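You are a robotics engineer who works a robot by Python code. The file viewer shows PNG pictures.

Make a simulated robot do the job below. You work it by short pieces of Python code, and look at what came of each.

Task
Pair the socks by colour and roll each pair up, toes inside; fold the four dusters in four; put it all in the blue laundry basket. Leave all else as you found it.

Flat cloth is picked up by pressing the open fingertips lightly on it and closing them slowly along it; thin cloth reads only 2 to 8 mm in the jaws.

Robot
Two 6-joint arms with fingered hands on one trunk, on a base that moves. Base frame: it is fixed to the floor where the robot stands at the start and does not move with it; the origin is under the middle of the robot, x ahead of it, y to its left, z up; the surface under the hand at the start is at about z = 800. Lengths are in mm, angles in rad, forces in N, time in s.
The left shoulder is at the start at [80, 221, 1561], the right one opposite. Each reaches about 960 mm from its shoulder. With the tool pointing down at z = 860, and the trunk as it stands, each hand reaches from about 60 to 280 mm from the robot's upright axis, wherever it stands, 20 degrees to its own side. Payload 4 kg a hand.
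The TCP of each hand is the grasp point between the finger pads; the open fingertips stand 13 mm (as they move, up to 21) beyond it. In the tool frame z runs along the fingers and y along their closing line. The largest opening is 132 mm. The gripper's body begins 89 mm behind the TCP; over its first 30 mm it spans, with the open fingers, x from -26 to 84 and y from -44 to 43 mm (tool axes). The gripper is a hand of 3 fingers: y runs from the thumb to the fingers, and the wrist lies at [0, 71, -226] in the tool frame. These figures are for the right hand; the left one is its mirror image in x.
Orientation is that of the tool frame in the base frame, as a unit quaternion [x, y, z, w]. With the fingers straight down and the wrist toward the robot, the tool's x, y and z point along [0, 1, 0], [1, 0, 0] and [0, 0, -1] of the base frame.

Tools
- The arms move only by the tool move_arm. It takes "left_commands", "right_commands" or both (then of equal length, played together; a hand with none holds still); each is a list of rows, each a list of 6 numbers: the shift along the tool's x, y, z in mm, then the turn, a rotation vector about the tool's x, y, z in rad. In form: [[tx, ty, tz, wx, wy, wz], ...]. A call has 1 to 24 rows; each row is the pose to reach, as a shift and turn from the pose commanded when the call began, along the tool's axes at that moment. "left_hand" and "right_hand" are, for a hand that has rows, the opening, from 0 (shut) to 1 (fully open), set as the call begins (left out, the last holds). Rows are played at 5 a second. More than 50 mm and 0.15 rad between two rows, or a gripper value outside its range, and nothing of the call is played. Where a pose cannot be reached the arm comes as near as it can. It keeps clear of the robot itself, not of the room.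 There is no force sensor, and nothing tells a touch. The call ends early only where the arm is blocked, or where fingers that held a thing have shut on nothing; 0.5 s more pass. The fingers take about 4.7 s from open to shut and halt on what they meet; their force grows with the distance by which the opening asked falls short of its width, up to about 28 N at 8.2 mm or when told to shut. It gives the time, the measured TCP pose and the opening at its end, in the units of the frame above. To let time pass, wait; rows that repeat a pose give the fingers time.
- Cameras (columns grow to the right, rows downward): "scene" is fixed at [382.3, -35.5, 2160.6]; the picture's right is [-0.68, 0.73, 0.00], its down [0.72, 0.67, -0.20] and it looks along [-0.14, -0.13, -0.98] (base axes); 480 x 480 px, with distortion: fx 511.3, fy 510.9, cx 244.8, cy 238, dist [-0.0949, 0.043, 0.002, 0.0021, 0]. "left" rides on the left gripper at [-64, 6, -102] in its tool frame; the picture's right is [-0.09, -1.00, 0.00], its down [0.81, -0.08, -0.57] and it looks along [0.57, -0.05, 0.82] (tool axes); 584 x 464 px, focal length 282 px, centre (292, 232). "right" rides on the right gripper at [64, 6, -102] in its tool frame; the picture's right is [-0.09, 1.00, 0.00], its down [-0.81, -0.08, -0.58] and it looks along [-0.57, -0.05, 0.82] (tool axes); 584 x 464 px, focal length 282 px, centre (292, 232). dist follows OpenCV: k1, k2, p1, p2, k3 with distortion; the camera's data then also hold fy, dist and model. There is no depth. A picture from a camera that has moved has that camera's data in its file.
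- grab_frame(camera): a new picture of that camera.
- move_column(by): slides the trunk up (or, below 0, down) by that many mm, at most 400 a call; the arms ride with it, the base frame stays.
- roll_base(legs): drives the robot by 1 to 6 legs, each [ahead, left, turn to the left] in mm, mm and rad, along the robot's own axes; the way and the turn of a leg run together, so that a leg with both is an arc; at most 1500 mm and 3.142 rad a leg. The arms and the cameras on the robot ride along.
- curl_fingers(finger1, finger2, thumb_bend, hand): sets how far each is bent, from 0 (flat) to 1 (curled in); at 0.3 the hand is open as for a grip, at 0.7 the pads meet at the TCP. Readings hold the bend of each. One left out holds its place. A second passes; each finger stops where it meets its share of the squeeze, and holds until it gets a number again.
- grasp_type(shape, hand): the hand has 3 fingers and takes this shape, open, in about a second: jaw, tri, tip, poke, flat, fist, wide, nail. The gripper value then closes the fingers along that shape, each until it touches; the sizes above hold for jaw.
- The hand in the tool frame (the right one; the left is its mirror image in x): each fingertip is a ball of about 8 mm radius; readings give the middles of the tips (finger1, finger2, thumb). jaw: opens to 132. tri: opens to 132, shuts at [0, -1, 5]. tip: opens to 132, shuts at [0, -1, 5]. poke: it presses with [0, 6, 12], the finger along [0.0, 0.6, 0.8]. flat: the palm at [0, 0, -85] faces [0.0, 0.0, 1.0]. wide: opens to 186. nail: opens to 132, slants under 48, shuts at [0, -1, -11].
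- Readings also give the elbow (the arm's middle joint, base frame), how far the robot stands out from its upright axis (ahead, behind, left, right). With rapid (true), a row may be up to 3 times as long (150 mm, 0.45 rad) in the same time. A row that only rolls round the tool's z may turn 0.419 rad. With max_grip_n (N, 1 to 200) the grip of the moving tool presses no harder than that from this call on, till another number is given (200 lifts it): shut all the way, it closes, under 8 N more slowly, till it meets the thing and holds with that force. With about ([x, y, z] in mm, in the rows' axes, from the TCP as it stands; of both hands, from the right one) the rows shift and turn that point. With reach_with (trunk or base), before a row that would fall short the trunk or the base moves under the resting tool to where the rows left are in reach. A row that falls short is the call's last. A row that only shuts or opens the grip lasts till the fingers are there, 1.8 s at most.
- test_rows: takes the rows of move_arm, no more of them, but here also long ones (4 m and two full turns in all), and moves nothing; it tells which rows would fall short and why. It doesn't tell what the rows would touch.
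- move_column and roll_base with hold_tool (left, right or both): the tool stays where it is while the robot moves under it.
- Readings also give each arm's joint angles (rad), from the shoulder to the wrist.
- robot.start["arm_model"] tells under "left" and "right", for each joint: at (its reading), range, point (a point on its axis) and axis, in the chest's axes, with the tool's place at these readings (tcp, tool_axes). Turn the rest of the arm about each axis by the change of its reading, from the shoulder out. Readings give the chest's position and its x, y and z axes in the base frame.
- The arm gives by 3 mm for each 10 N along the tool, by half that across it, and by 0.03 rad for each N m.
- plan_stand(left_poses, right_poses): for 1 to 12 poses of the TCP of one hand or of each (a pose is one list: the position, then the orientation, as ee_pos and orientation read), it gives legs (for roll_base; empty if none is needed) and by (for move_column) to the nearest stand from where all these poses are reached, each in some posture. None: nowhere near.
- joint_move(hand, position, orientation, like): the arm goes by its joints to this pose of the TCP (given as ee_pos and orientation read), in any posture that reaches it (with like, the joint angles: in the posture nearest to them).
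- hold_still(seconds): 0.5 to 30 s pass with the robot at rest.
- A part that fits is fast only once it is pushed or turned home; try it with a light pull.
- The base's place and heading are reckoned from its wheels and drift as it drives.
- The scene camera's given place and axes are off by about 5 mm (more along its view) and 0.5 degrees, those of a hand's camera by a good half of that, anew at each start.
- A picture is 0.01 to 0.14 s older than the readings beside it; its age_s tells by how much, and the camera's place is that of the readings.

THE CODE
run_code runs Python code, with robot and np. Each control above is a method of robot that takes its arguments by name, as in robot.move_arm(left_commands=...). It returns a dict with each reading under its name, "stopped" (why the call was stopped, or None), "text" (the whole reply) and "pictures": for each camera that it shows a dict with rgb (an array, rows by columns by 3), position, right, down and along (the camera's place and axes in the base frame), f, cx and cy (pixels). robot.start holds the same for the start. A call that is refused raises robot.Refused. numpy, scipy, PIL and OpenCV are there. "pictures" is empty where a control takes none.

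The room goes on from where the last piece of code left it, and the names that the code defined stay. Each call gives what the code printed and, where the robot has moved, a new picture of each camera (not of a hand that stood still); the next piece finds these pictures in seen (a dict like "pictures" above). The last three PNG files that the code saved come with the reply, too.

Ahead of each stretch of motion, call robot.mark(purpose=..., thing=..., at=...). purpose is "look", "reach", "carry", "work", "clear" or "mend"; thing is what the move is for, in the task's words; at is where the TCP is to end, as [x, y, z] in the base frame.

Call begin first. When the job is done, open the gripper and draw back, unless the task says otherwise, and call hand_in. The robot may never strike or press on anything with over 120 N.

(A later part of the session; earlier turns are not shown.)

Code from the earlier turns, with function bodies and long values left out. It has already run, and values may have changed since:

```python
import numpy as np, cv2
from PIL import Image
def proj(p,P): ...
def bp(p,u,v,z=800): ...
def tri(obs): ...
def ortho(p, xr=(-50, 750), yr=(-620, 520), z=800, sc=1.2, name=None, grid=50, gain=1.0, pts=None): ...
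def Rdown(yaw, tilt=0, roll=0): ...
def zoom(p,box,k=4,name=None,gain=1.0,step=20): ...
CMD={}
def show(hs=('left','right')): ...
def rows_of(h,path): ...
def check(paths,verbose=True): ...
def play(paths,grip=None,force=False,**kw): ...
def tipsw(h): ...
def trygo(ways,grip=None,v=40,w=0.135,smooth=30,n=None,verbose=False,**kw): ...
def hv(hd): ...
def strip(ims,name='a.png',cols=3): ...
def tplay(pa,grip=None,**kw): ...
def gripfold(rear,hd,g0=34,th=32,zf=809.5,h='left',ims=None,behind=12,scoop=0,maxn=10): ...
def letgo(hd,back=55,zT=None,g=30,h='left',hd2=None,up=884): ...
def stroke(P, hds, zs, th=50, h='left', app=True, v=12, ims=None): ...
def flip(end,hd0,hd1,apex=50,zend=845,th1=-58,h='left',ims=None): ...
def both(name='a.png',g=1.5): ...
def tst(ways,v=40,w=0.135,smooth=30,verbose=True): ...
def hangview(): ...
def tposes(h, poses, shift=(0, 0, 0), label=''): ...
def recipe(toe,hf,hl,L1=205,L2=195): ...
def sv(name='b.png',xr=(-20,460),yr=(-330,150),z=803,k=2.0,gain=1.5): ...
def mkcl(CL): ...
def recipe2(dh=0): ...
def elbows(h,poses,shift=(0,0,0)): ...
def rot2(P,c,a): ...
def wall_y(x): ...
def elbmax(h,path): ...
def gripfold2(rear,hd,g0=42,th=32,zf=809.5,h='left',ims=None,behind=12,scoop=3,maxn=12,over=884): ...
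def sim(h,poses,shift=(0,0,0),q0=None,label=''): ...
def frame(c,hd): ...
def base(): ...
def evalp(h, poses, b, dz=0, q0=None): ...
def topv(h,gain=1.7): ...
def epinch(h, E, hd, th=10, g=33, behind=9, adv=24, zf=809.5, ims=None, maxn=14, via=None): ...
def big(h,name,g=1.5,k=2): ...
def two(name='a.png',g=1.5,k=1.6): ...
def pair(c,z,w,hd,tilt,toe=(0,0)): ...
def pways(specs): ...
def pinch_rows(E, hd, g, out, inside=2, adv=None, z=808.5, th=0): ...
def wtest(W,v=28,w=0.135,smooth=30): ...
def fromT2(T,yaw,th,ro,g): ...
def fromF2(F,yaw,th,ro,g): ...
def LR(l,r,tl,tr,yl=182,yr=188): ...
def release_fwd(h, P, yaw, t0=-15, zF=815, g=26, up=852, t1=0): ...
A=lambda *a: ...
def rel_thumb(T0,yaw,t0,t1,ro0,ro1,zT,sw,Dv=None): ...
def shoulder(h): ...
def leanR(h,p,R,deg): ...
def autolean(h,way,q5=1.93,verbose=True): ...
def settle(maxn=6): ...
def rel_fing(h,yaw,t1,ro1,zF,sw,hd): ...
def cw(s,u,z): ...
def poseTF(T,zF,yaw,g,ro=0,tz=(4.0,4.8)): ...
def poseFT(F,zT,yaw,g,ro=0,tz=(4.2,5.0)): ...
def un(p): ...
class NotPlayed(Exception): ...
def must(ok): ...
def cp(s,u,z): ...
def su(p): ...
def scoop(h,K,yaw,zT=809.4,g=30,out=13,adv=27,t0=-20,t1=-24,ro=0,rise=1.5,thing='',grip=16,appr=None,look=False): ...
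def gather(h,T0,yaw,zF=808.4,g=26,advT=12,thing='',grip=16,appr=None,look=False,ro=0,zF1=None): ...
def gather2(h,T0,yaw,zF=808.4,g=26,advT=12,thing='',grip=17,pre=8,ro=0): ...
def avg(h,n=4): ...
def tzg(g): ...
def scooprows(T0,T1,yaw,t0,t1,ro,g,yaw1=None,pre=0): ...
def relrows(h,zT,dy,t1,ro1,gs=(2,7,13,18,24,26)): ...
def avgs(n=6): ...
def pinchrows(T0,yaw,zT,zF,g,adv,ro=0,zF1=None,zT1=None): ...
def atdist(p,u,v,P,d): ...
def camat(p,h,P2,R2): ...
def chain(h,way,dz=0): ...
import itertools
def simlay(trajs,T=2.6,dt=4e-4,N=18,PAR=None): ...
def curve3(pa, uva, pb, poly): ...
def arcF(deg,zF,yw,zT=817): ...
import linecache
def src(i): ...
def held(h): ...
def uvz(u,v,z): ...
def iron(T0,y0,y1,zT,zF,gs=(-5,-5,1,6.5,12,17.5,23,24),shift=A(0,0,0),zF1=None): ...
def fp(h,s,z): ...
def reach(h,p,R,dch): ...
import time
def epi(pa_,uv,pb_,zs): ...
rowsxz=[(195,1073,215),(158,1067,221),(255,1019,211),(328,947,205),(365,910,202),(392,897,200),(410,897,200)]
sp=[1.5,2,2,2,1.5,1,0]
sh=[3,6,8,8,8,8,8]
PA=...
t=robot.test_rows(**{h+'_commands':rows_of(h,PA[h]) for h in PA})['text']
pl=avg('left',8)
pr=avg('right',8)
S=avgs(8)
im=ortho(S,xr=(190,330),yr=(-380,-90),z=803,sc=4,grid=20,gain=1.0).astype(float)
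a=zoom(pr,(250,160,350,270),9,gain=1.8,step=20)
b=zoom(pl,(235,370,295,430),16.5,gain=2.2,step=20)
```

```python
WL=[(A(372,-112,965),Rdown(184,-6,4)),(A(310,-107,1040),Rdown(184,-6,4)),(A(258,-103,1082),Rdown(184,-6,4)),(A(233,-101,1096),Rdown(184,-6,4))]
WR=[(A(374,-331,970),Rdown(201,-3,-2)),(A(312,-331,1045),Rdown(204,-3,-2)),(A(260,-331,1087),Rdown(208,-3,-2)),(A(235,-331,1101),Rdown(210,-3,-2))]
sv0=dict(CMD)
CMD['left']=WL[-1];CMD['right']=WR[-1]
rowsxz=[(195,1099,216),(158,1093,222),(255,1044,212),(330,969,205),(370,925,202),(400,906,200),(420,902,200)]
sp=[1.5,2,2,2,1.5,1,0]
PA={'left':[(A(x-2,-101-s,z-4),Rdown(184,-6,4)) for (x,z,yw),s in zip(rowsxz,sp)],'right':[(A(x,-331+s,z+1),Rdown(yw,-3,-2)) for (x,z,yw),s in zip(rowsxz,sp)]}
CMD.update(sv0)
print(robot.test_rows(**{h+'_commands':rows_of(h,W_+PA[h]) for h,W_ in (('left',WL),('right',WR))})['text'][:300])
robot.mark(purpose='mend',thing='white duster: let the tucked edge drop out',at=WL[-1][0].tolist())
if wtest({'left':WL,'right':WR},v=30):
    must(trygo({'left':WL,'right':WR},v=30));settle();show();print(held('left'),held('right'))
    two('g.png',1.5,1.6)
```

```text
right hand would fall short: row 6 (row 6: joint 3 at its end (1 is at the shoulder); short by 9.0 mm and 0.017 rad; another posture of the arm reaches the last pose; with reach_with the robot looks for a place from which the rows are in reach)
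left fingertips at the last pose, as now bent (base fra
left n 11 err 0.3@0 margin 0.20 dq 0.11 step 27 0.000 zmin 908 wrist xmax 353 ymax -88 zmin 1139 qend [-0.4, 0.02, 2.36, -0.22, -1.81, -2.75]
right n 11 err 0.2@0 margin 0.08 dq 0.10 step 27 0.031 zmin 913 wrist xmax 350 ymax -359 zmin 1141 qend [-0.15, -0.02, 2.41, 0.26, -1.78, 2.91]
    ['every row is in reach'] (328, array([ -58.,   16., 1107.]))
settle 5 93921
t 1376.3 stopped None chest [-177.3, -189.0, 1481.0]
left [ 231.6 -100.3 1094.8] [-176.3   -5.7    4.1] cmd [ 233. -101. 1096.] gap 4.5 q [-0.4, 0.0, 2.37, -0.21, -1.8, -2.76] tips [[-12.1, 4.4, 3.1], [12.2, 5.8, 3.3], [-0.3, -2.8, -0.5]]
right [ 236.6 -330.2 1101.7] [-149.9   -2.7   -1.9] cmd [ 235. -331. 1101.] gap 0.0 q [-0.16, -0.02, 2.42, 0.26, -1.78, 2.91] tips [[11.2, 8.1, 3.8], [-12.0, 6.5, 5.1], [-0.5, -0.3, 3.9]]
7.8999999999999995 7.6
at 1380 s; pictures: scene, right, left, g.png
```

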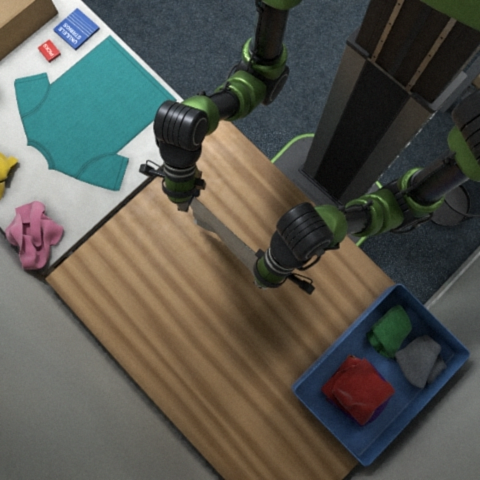

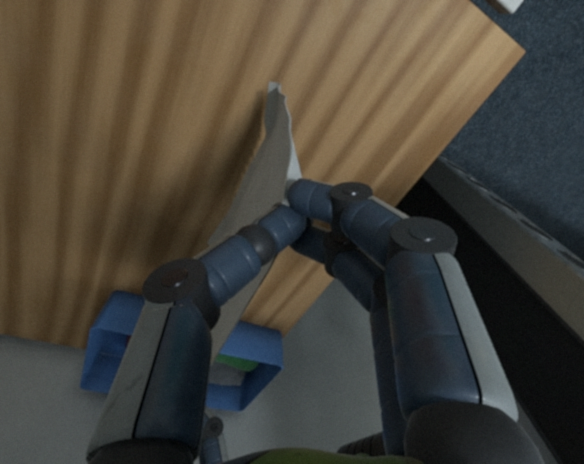

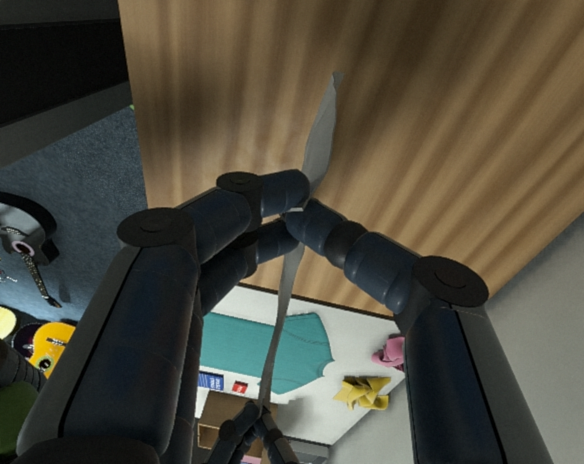

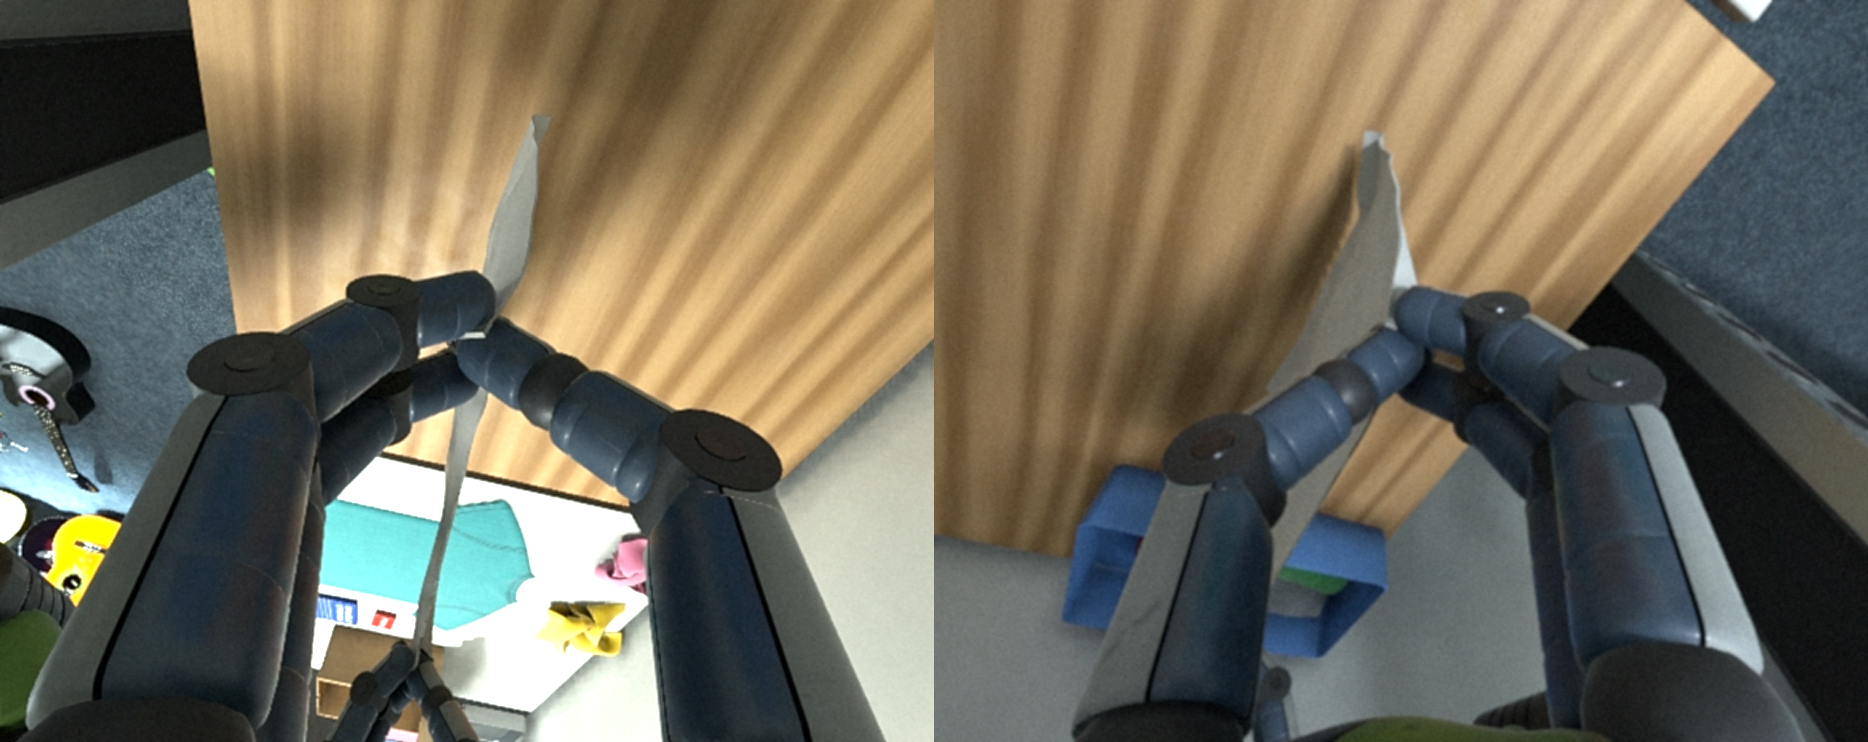

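```python
pr=avg('right',5);pl=avg('left',5)
a=zoom(pl,(305,60,365,150),11,gain=1.8,step=10);b=zoom(pr,(245,70,305,160),11,gain=1.8,step=10)
strip([a,b],'s.png',2)
for z in (850,840,830,820): print(z,np.round(proj(pl,A(233,-88,z))),np.round(proj(pr,A(236,-350,z))),np.round(proj(pl,A(250,-88,z))),np.round(proj(pr,A(253,-350,z))))
```

```text
850 [321.  76.] [286.  79.] [336.  79.] [272.  72.]
840 [321.  75.] [286.  77.] [336.  78.] [272.  70.]
830 [321.  73.] [286.  76.] [336.  76.] [272.  69.]
820 [321.  71.] [285.  75.] [336.  74.] [272.  68.]
at 1380 s; pictures: s.png
```

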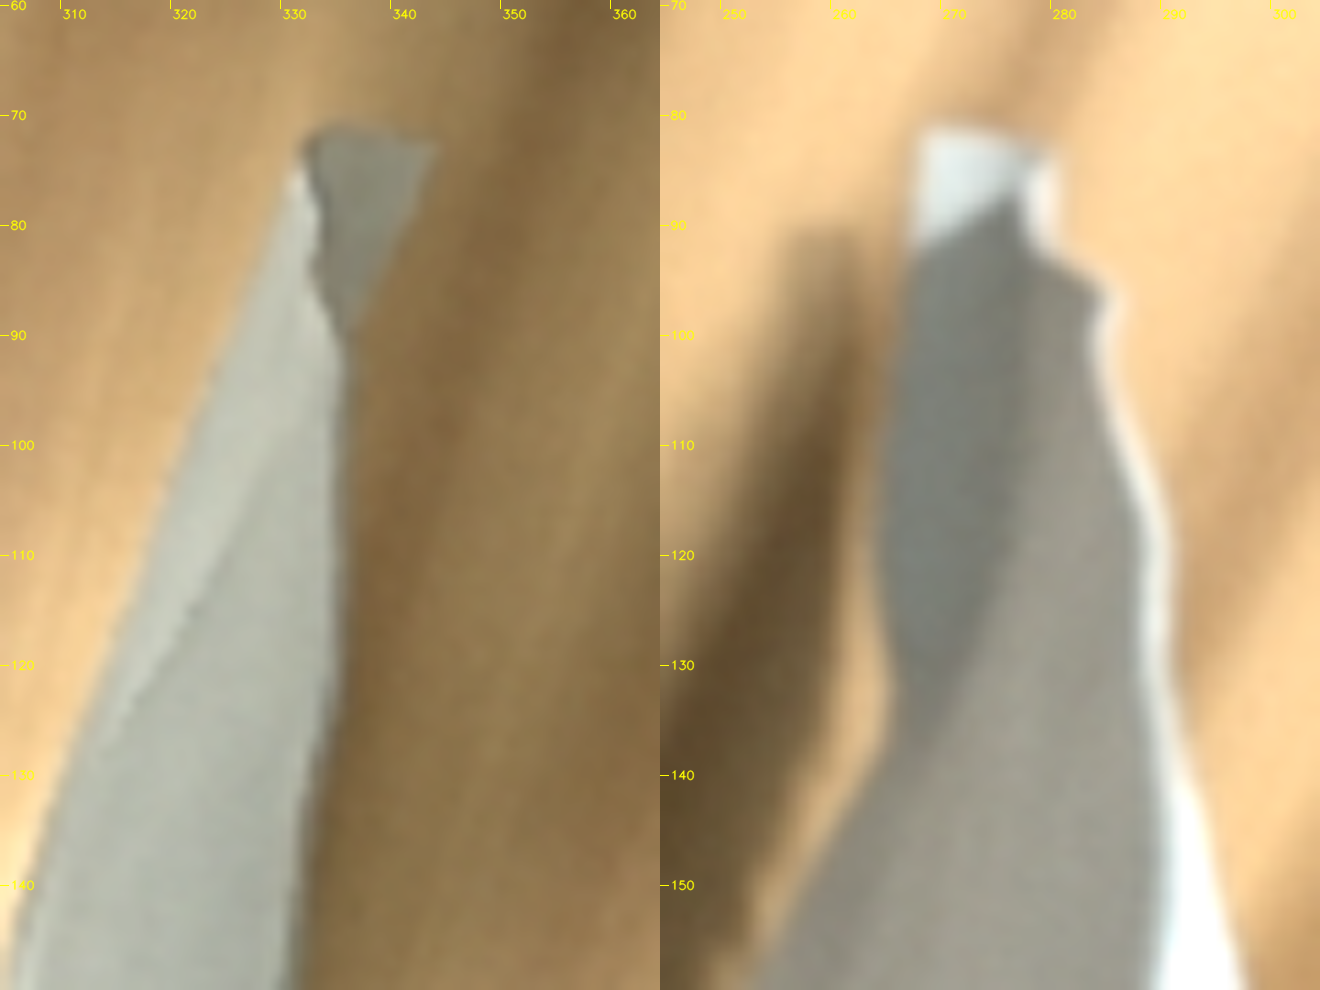

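```python
TR={'last':[(235,1066),(195,1071),(158,1065),(255,1017),(328,945),(365,908),(392,895),(410,895)],
'c0':[(235,1099),(195,1097),(158,1091),(255,1042),(330,967),(370,923),(400,904),(420,900)],
'c1':[(235,1099),(202,1095),(174,1086),(268,1040),(342,966),(382,922),(408,904),(424,900)],
'c2':[(235,1099),(202,1095),(174,1086),(275,1052),(355,985),(400,935),(420,908),(428,900)],
'c3':[(235,1099),(202,1095),(174,1086),(280,1035),(355,950),(395,910),(415,900),(425,900)],
'c4':[(235,1099),(200,1092),(170,1080),(262,1025),(335,950),(378,912),(405,900),(422,900)],
'c5':[(235,1099),(176,1090),(270,1050),(350,970),(392,920),(415,902),(425,900)]}
PAR=list(itertools.product((0.258,0.268),(0.02,0.035),(0.25,0.6),(0.3,2.5),(0.06,0.15),(40,75)))
t0=time.time();ok,Xf,snap=simlay(list(TR.values()),PAR=PAR,N=14);print(time.time()-t0)
im=np.full((len(TR)*190,1200,3),255,np.uint8)
for i,(k,o,x) in enumerate(zip(TR,ok,Xf)):
    print(k,o.mean(),''.join('#' if v else '.' for v in o),np.round(np.percentile(x[:,:,0].min(1)*1000,[0,50,100])))
    for j in range(len(PAR)):
        cv2.polylines(im,[np.c_[(x[j,:,0]*1000-150)*1.5,i*190+180-x[j,:,1]*1500].astype(np.int32)],False,(0,120,0) if o[j] else (255,0,0),1)
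    for s_ in snap[:16]:
        xx=s_[i*len(PAR)+40];cv2.polylines(im,[np.c_[600+(xx[:,0]*1000)*0.6*2,i*190+185-xx[:,1]*600].astype(np.int32)],False,(0,0,255),1)
Image.fromarray(im).save('a.png')
```

```text
9.21776795387268
last 0.65625 ##......######..################........##......################ [182. 201. 244.]
c0 0.984375 #######################################.######################## [194. 216. 291.]
c1 0.96875 ######################################..######################## [198. 221. 293.]
c2 1.0 ################################################################ [213. 254. 343.]
c3 0.96875 ######################################..######################## [199. 221. 291.]
c4 0.8125 ######..##########################......###.#...################ [196. 215. 263.]
c5 0.953125 ######################################..#######.################ [205. 227. 280.]
at 1380 s; pictures: a.png
```

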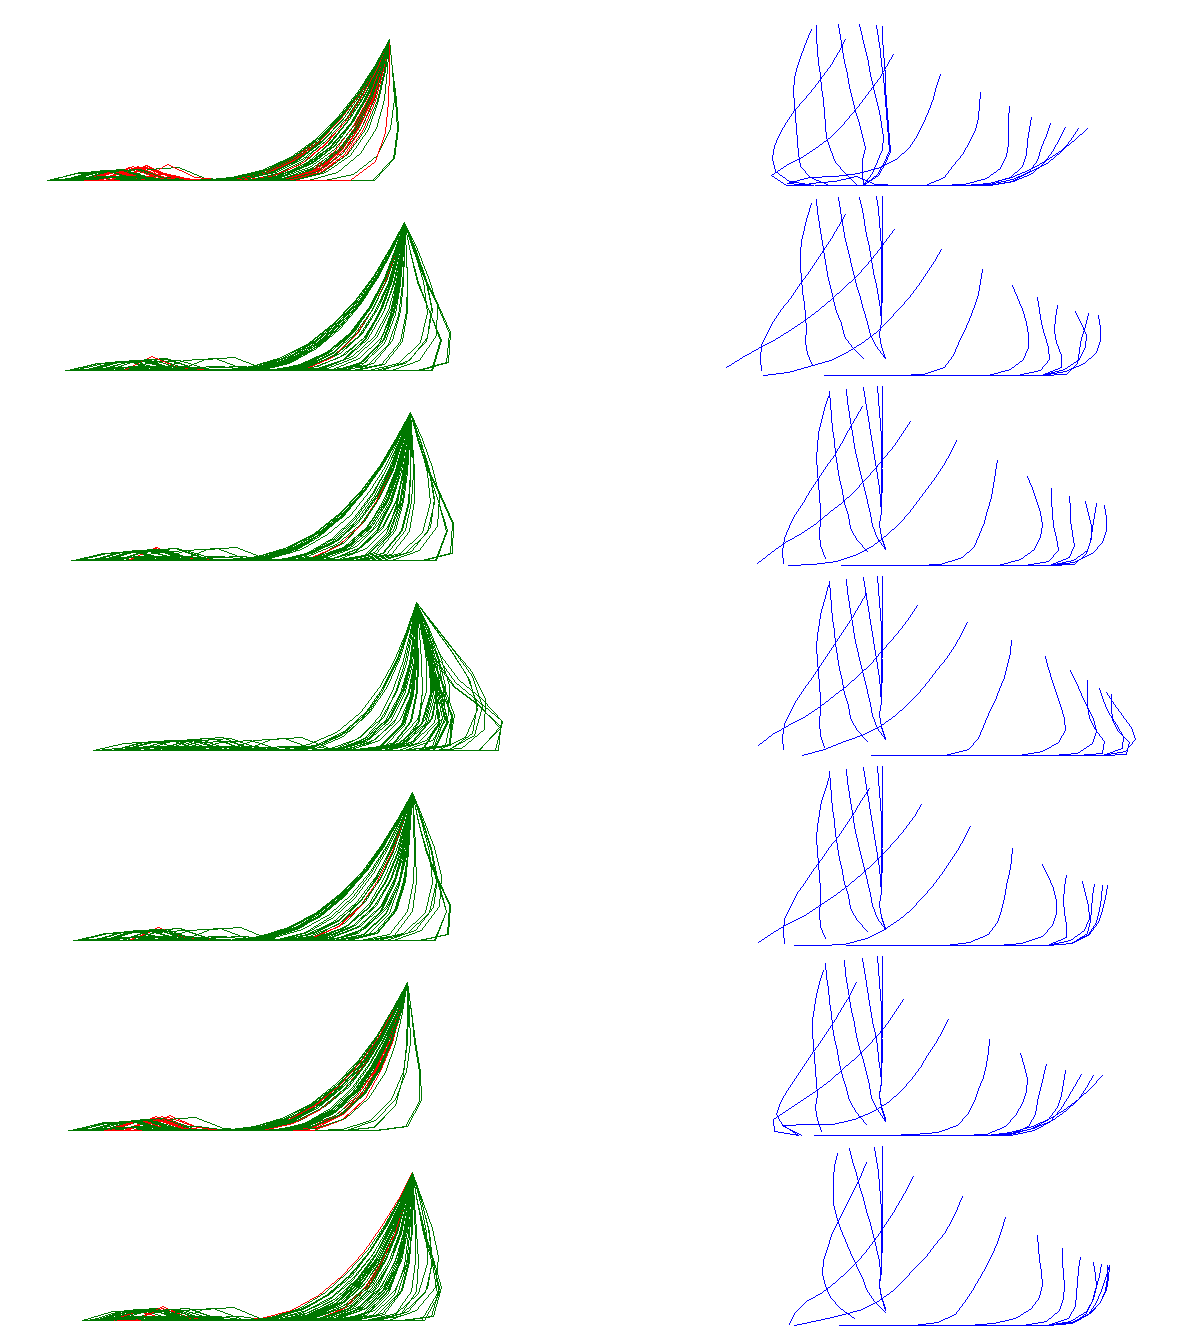

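```python
rowsxz=[(203,1096,215),(175,1087,220),(271,1047,211),(348,976,204),(390,928,201),(412,906,200),(424,901,200)]
sp=[0.5,1,1,1,1,0.5,0]
PA={'left':[(A(x-2,-101-s,z-3),Rdown(184,-6,4)) for (x,z,yw),s in zip(rowsxz,sp)],'right':[(A(x,-331+s,z+2),Rdown(yw,-3,-2)) for (x,z,yw),s in zip(rowsxz,sp)]}
check(PA,True)
t=robot.test_rows(**{h+'_commands':rows_of(h,PA[h]) for h in PA})['text'];print(t[:260])
if t.startswith('every'):
    robot.mark(purpose='mend',thing='white duster: sweep it out flat on the table',at=[422,-101,898])
    play(PA,force=True,rapid=True)
    show();print(held('left'),held('right')); sv('b.png',xr=(120,520),yr=(-440,-20),k=2.2,gain=1.3); two('a.png')
    pl=avg('left');pr=avg('right')
    a=ortho(pl,xr=(170,450),yr=(-380,-50),z=803,sc=2.6,gain=1.4,grid=50);b=ortho(pr,xr=(170,450),yr=(-400,-70),z=803,sc=2.6,gain=1.4,grid=50)
    Image.fromarray(np.hstack([a,b])).save('c.png')
```

```text
left n 7 err 0.2@3 margin 0.08 dq 0.36 step 105 0.000 zmin 898 wrist xmax 374 ymax -89 zmin 1129 qend [-0.25, 0.29, 1.37, -0.14, -1.09, -2.76]
right n 7 err 0.2@3 margin 0.04 dq 0.35 step 105 0.157 zmin 903 wrist xmax 371 ymax -358 zmin 1132 qend [-0.11, 0.26, 1.43, 0.2, -1.07, 2.87]
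every row is in reach
left fingertips at the last pose, as now bent (base frame): [[416.0, -89.0, 895.0], [416.0, -113.0, 897.0], [424.0, -100.0, 898.0]]
right fingertips at the last pose, as now bent (base frame): [[421.0, -344.0, 900.0], [415.0, -321.0, 900.
t 1382.0 stopped None chest [-175.3, -189.0, 1481.0]
left [ 422.1 -100.9  898.7] [-176.4   -5.8    4. ] cmd [ 422. -101.  898.] gap 4.5 q [-0.24, 0.28, 1.4, -0.14, -1.09, -2.77] tips [[-12.1, 4.4, 3.1], [12.2, 5.8, 3.3], [-0.3, -2.8, -0.5]]
right [ 426.  -330.3  903.8] [-159.7   -3.1   -1.9] cmd [ 424. -331.  903.] gap 0.0 q [-0.12, 0.25, 1.45, 0.19, -1.08, 2.88] tips [[11.2, 8.1, 3.8], [-12.4, 5.3, 5.7], [-0.5, -0.3, 3.9]]
7.8999999999999995 6.999999999999999
at 1382 s; pictures: scene, right, left, b.png, a.png, c.png
```

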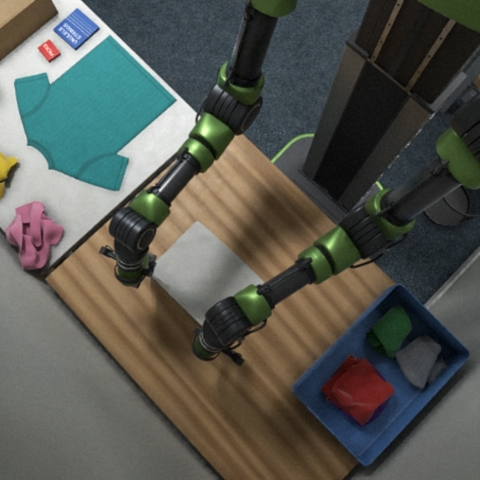

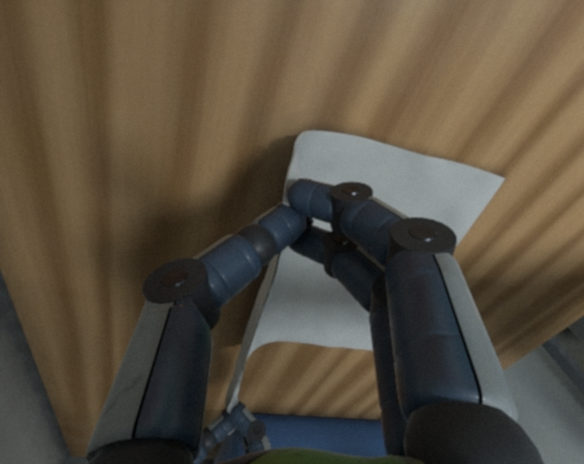

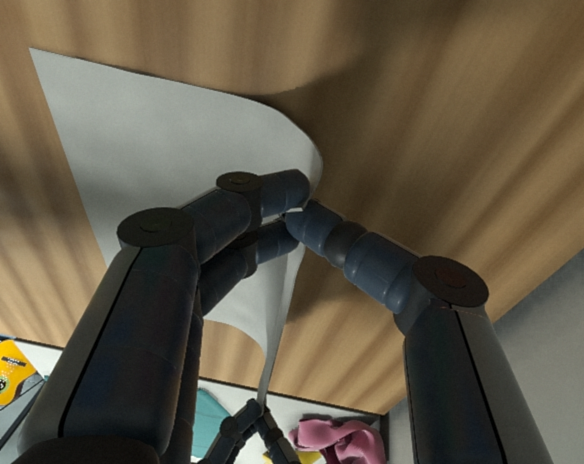

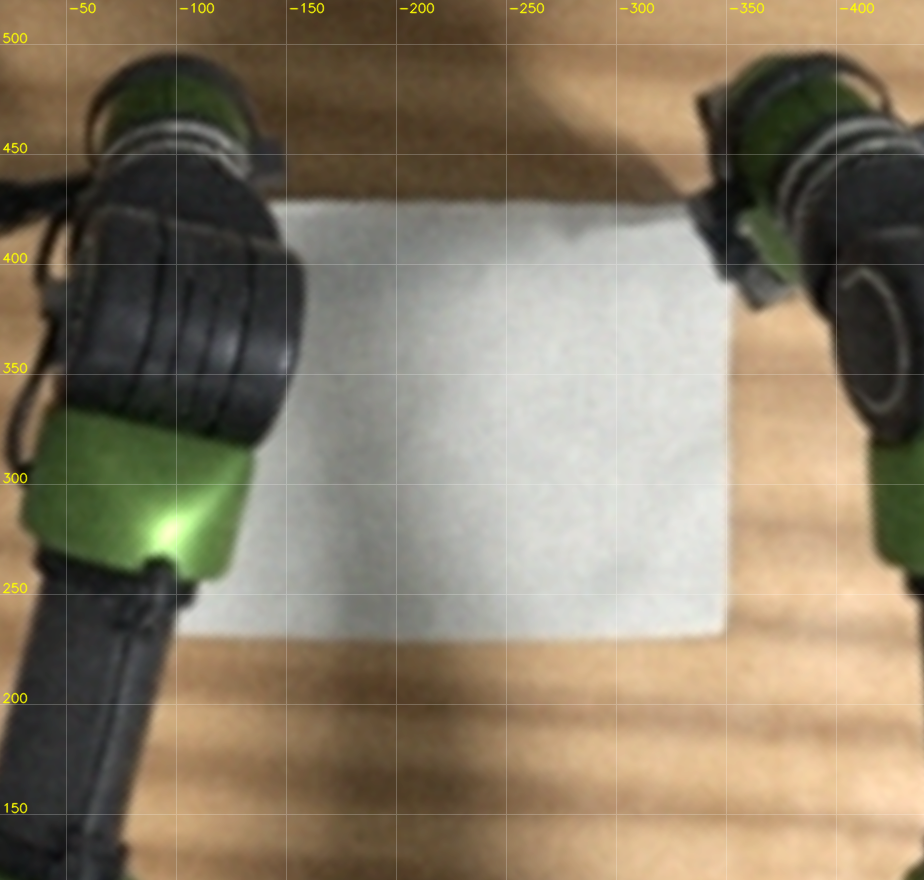

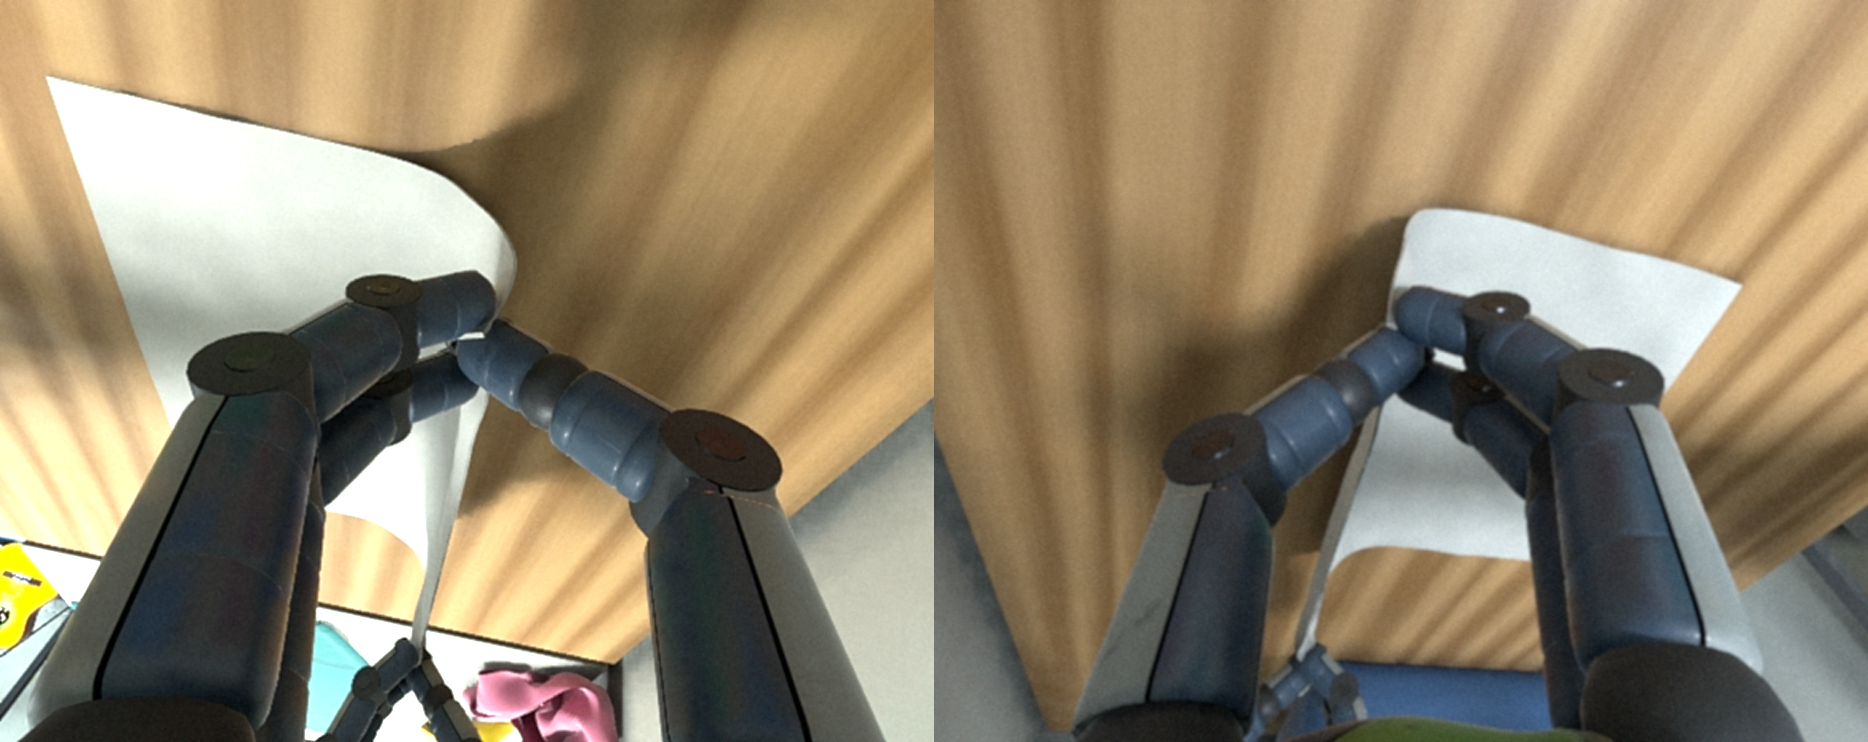

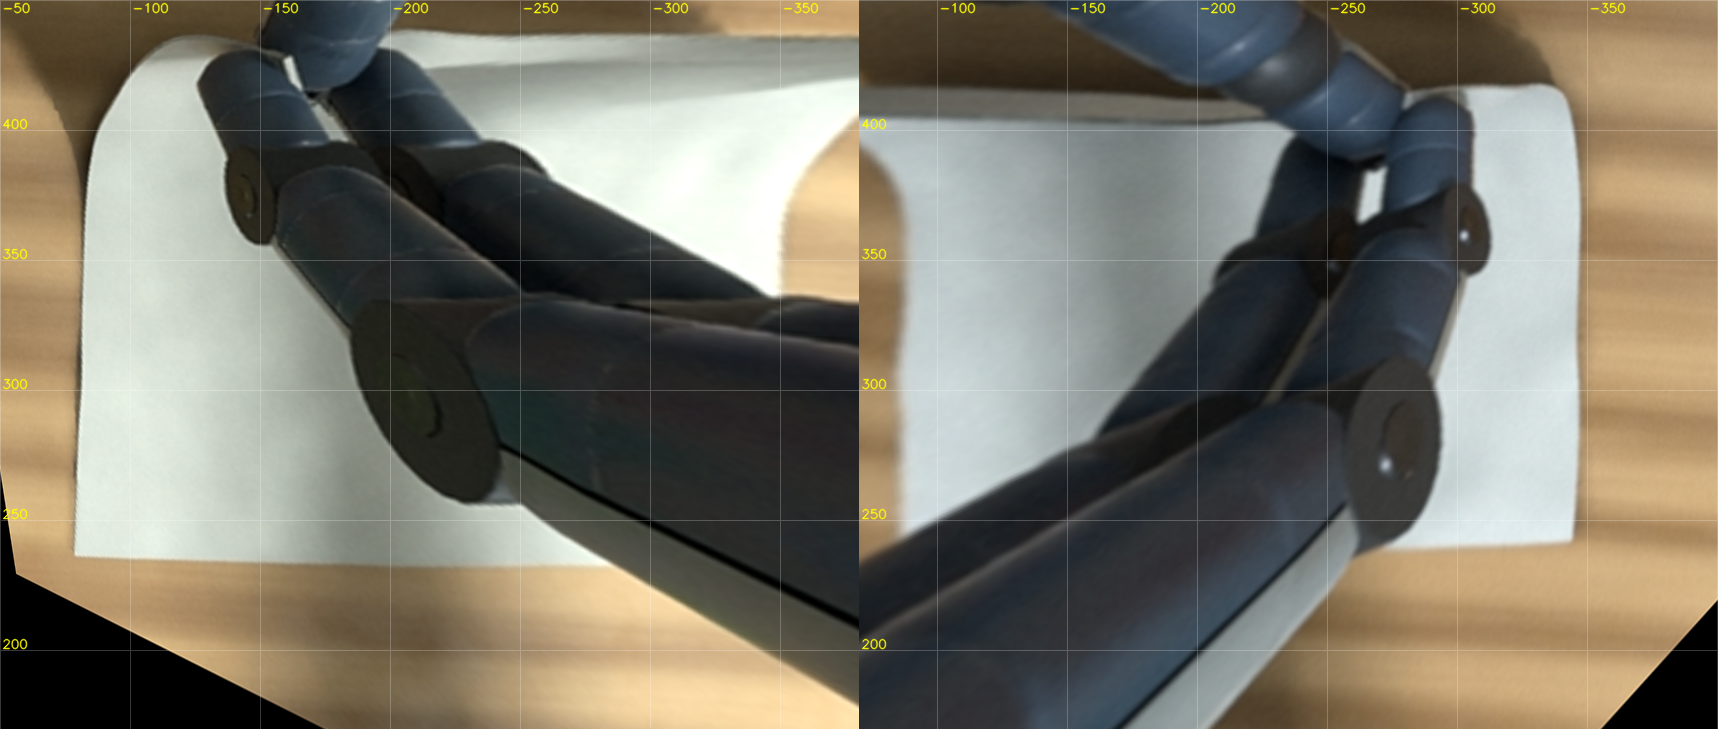

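```python
NL=A(236.5,-79,0);NR=A(238,-346,0)
pth=((150,914,-4,-2),(115,913,0,1),(80,900,4,5),(49,877,9,10),(26,850,13,14),(15,828,16,17))
W={'left':[(A(NL[0]+u+3,-101+3*min(1,(i+1)/3),z-1),Rdown(184,tl,3)) for i,(u,z,tl,tr) in enumerate(pth)],
'right':[(A(NR[0]+u-4,-331+3*min(1,(i+1)/3),z+1),Rdown(200+i*0.4,tr,-1)) for i,(u,z,tl,tr) in enumerate(pth)]}
robot.mark(purpose='work',thing='white duster: first fold',at=W['left'][-1][0].tolist())
if wtest(W,v=20,smooth=20): must(trygo(W,v=20,smooth=20))
show();print(held('left'),held('right')); sv('b.png',xr=(150,480),yr=(-430,-20),k=2.3,gain=1.3); two('a.png',1.3)
pl=avg('left');pr=avg('right')
a=ortho(pl,xr=(200,410),yr=(-270,-40),z=804,sc=3.6,gain=1.4,grid=20);b=ortho(pr,xr=(200,410),yr=(-390,-160),z=804,sc=3.6,gain=1.4,grid=20)
Image.fromarray(np.hstack([a,b])).save('c.png')
```

```text
left n 12 err 0.2@0 margin 0.24 dq 0.13 step 19 0.042 zmin 827 wrist xmax 362 ymax -90 zmin 1024 qend [-0.52, -0.3, 1.73, -0.77, -0.67, -2.11]
right n 12 err 0.2@0 margin 0.10 dq 0.10 step 19 0.043 zmin 829 wrist xmax 359 ymax -356 zmin 1024 qend [-0.12, -0.37, 1.78, 0.53, -0.48, 2.53]
    ['every row is in reach'] (276, array([-164.,   71., 1112.]))
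t 1385.1 stopped None chest [-178.1, -189.0, 1481.0]
left [255.3 -97.6 826.5] [-176.4   16.1    3.1] cmd [254.5 -98.  827. ] gap 4.5 q [-0.51, -0.31, 1.73, -0.76, -0.65, -2.12] tips [[-11.8, 5.0, 2.6], [12.2, 5.8, 3.3], [-0.3, -2.8, -0.5]]
right [ 250.8 -327.3  830.1] [-157.9   17.    -1.1] cmd [ 249. -328.  829.] gap 0.0 q [-0.13, -0.37, 1.78, 0.51, -0.49, 2.55] tips [[11.2, 8.1, 3.8], [-11.5, 4.6, 6.4], [-0.5, -0.3, 3.9]]
8.2 6.6499999999999995
at 1385 s; pictures: scene, right, left, b.png, a.png, c.png
```

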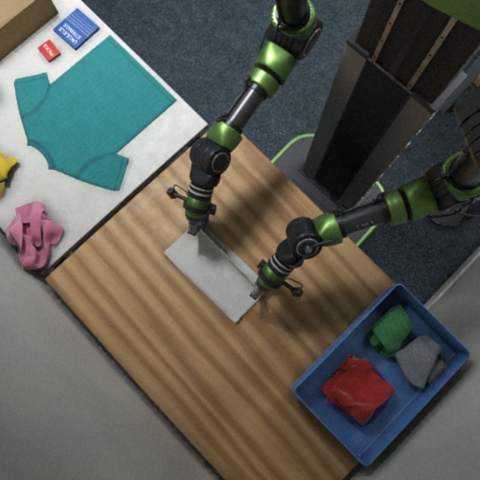

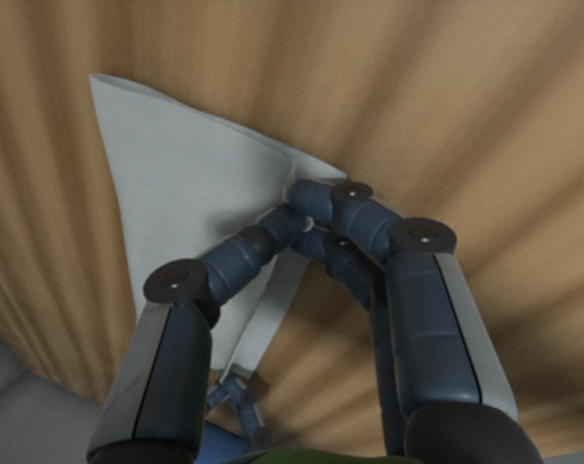

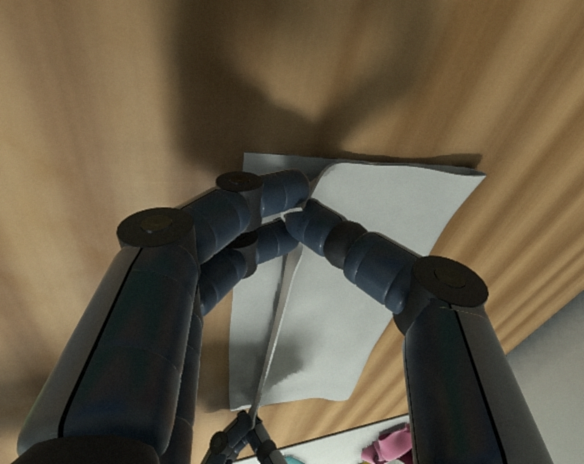

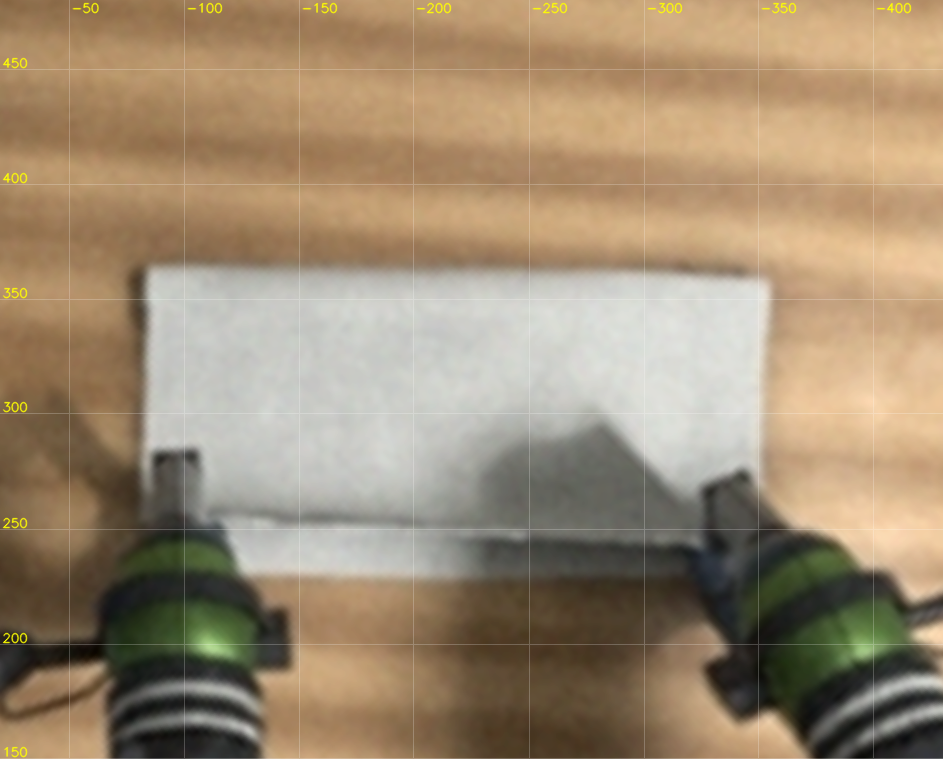

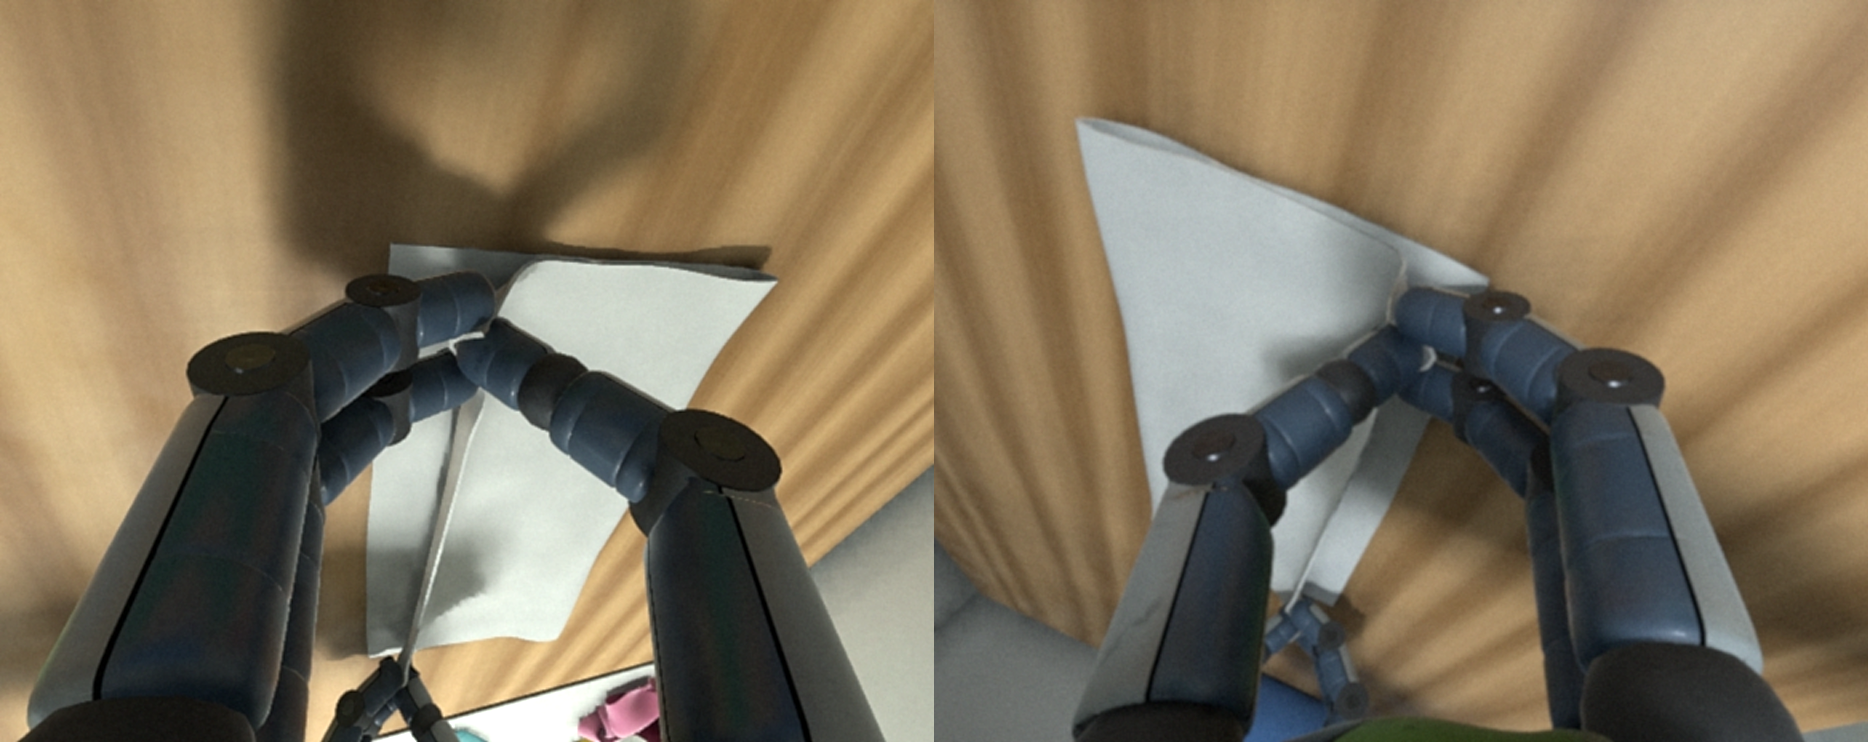

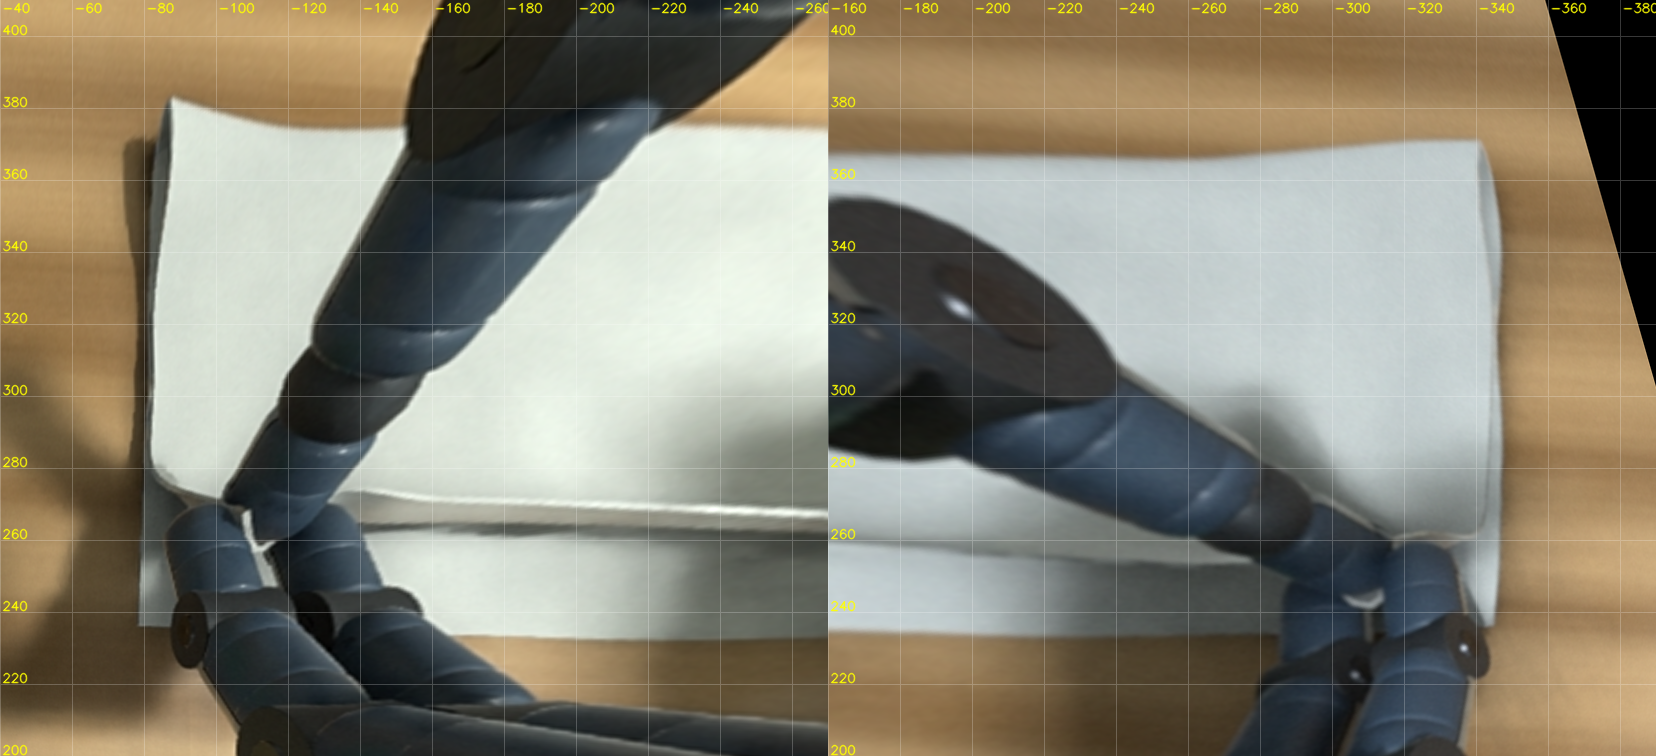

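```python
robot.mark(purpose='work',thing='white duster: lay the edge of the first fold',at=[246,-97,817])
PA={'left':[(A(249.5,-97.5,822),Rdown(184,19,2)),(A(245.5,-97.5,817),Rdown(184,22,1))],'right':[(A(244,-328.5,824),Rdown(202,20,-1)),(A(240,-328.5,818.5),Rdown(202,22,-1))]}
must(tplay(PA))
print(np.round(tipsw('left'),1),np.round(tipsw('right'),1))
rl=relrows('left',811.8,1,1,0,gs=(2,7,13,18,24,26));rr=relrows('right',811.6,1,1,0,gs=(2,7,13,18,24,26))
for h,rows in (('left',rl),('right',rr)):
    print([round((p+R@A(0,g_/2+8,5))[2],1) for (p,R),g_ in zip(rows,(2,7,13,18,24,26))])
robot.mark(purpose='clear',thing='white duster: first fold',at=rl[-1][0].tolist())
must(tplay({'left':rl,'right':rr},{'left':26/132,'right':26/132}))
show();print(np.round(tipsw('left'),1),np.round(tipsw('right'),1))
sv('b.png',xr=(150,480),yr=(-430,-20),k=2.3,gain=1.3); two('a.png',1.3)
```

```text
[[ 242.2  -85.4  811.9]
 [ 243.1 -109.4  811.3]
 [ 248.9  -96.4  817.9]] [[ 241.  -340.3  813.2]
 [ 236.1 -317.7  812.4]
 [ 243.7 -326.5  816.4]]
[np.float64(807.9), np.float64(807.1), np.float64(806.7), np.float64(807.2), np.float64(808.2), np.float64(810.0)]
[np.float64(809.2), np.float64(808.0), np.float64(807.4), np.float64(807.6), np.float64(808.3), np.float64(809.8)]
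t 1389.0 stopped None chest [-178.1, -189.1, 1481.1]
left [230.8 -97.4 815.5] [-1.764e+02  1.600e+00 -1.000e-01] cmd [229.5 -98.7 815.4] gap 26.0 q [-0.48, -0.24, 1.72, -0.47, -0.89, -2.4] tips [[-11.4, 20.0, 4.4], [11.4, 19.6, 4.5], [0.4, -23.3, 4.6]]
right [ 227.  -333.9  816.4] [-1.578e+02  1.200e+00 -1.000e-01] cmd [ 225.1 -334.4  815.2] gap 26.0 q [-0.19, -0.3, 1.78, 0.19, -0.77, 2.85] tips [[11.6, 19.3, 5.0], [-12.4, 20.2, 4.8], [0.6, -21.7, 3.8]]
[[ 210.2  -87.3  810.6]
 [ 212.1 -110.   810.4]
 [ 254.2  -96.3  811.6]] [[ 213.6 -351.9  811. ]
 [ 203.7 -330.   811.2]
 [ 247.4 -326.2  813. ]]
at 1389 s; pictures: scene, right, left, b.png, a.png
```

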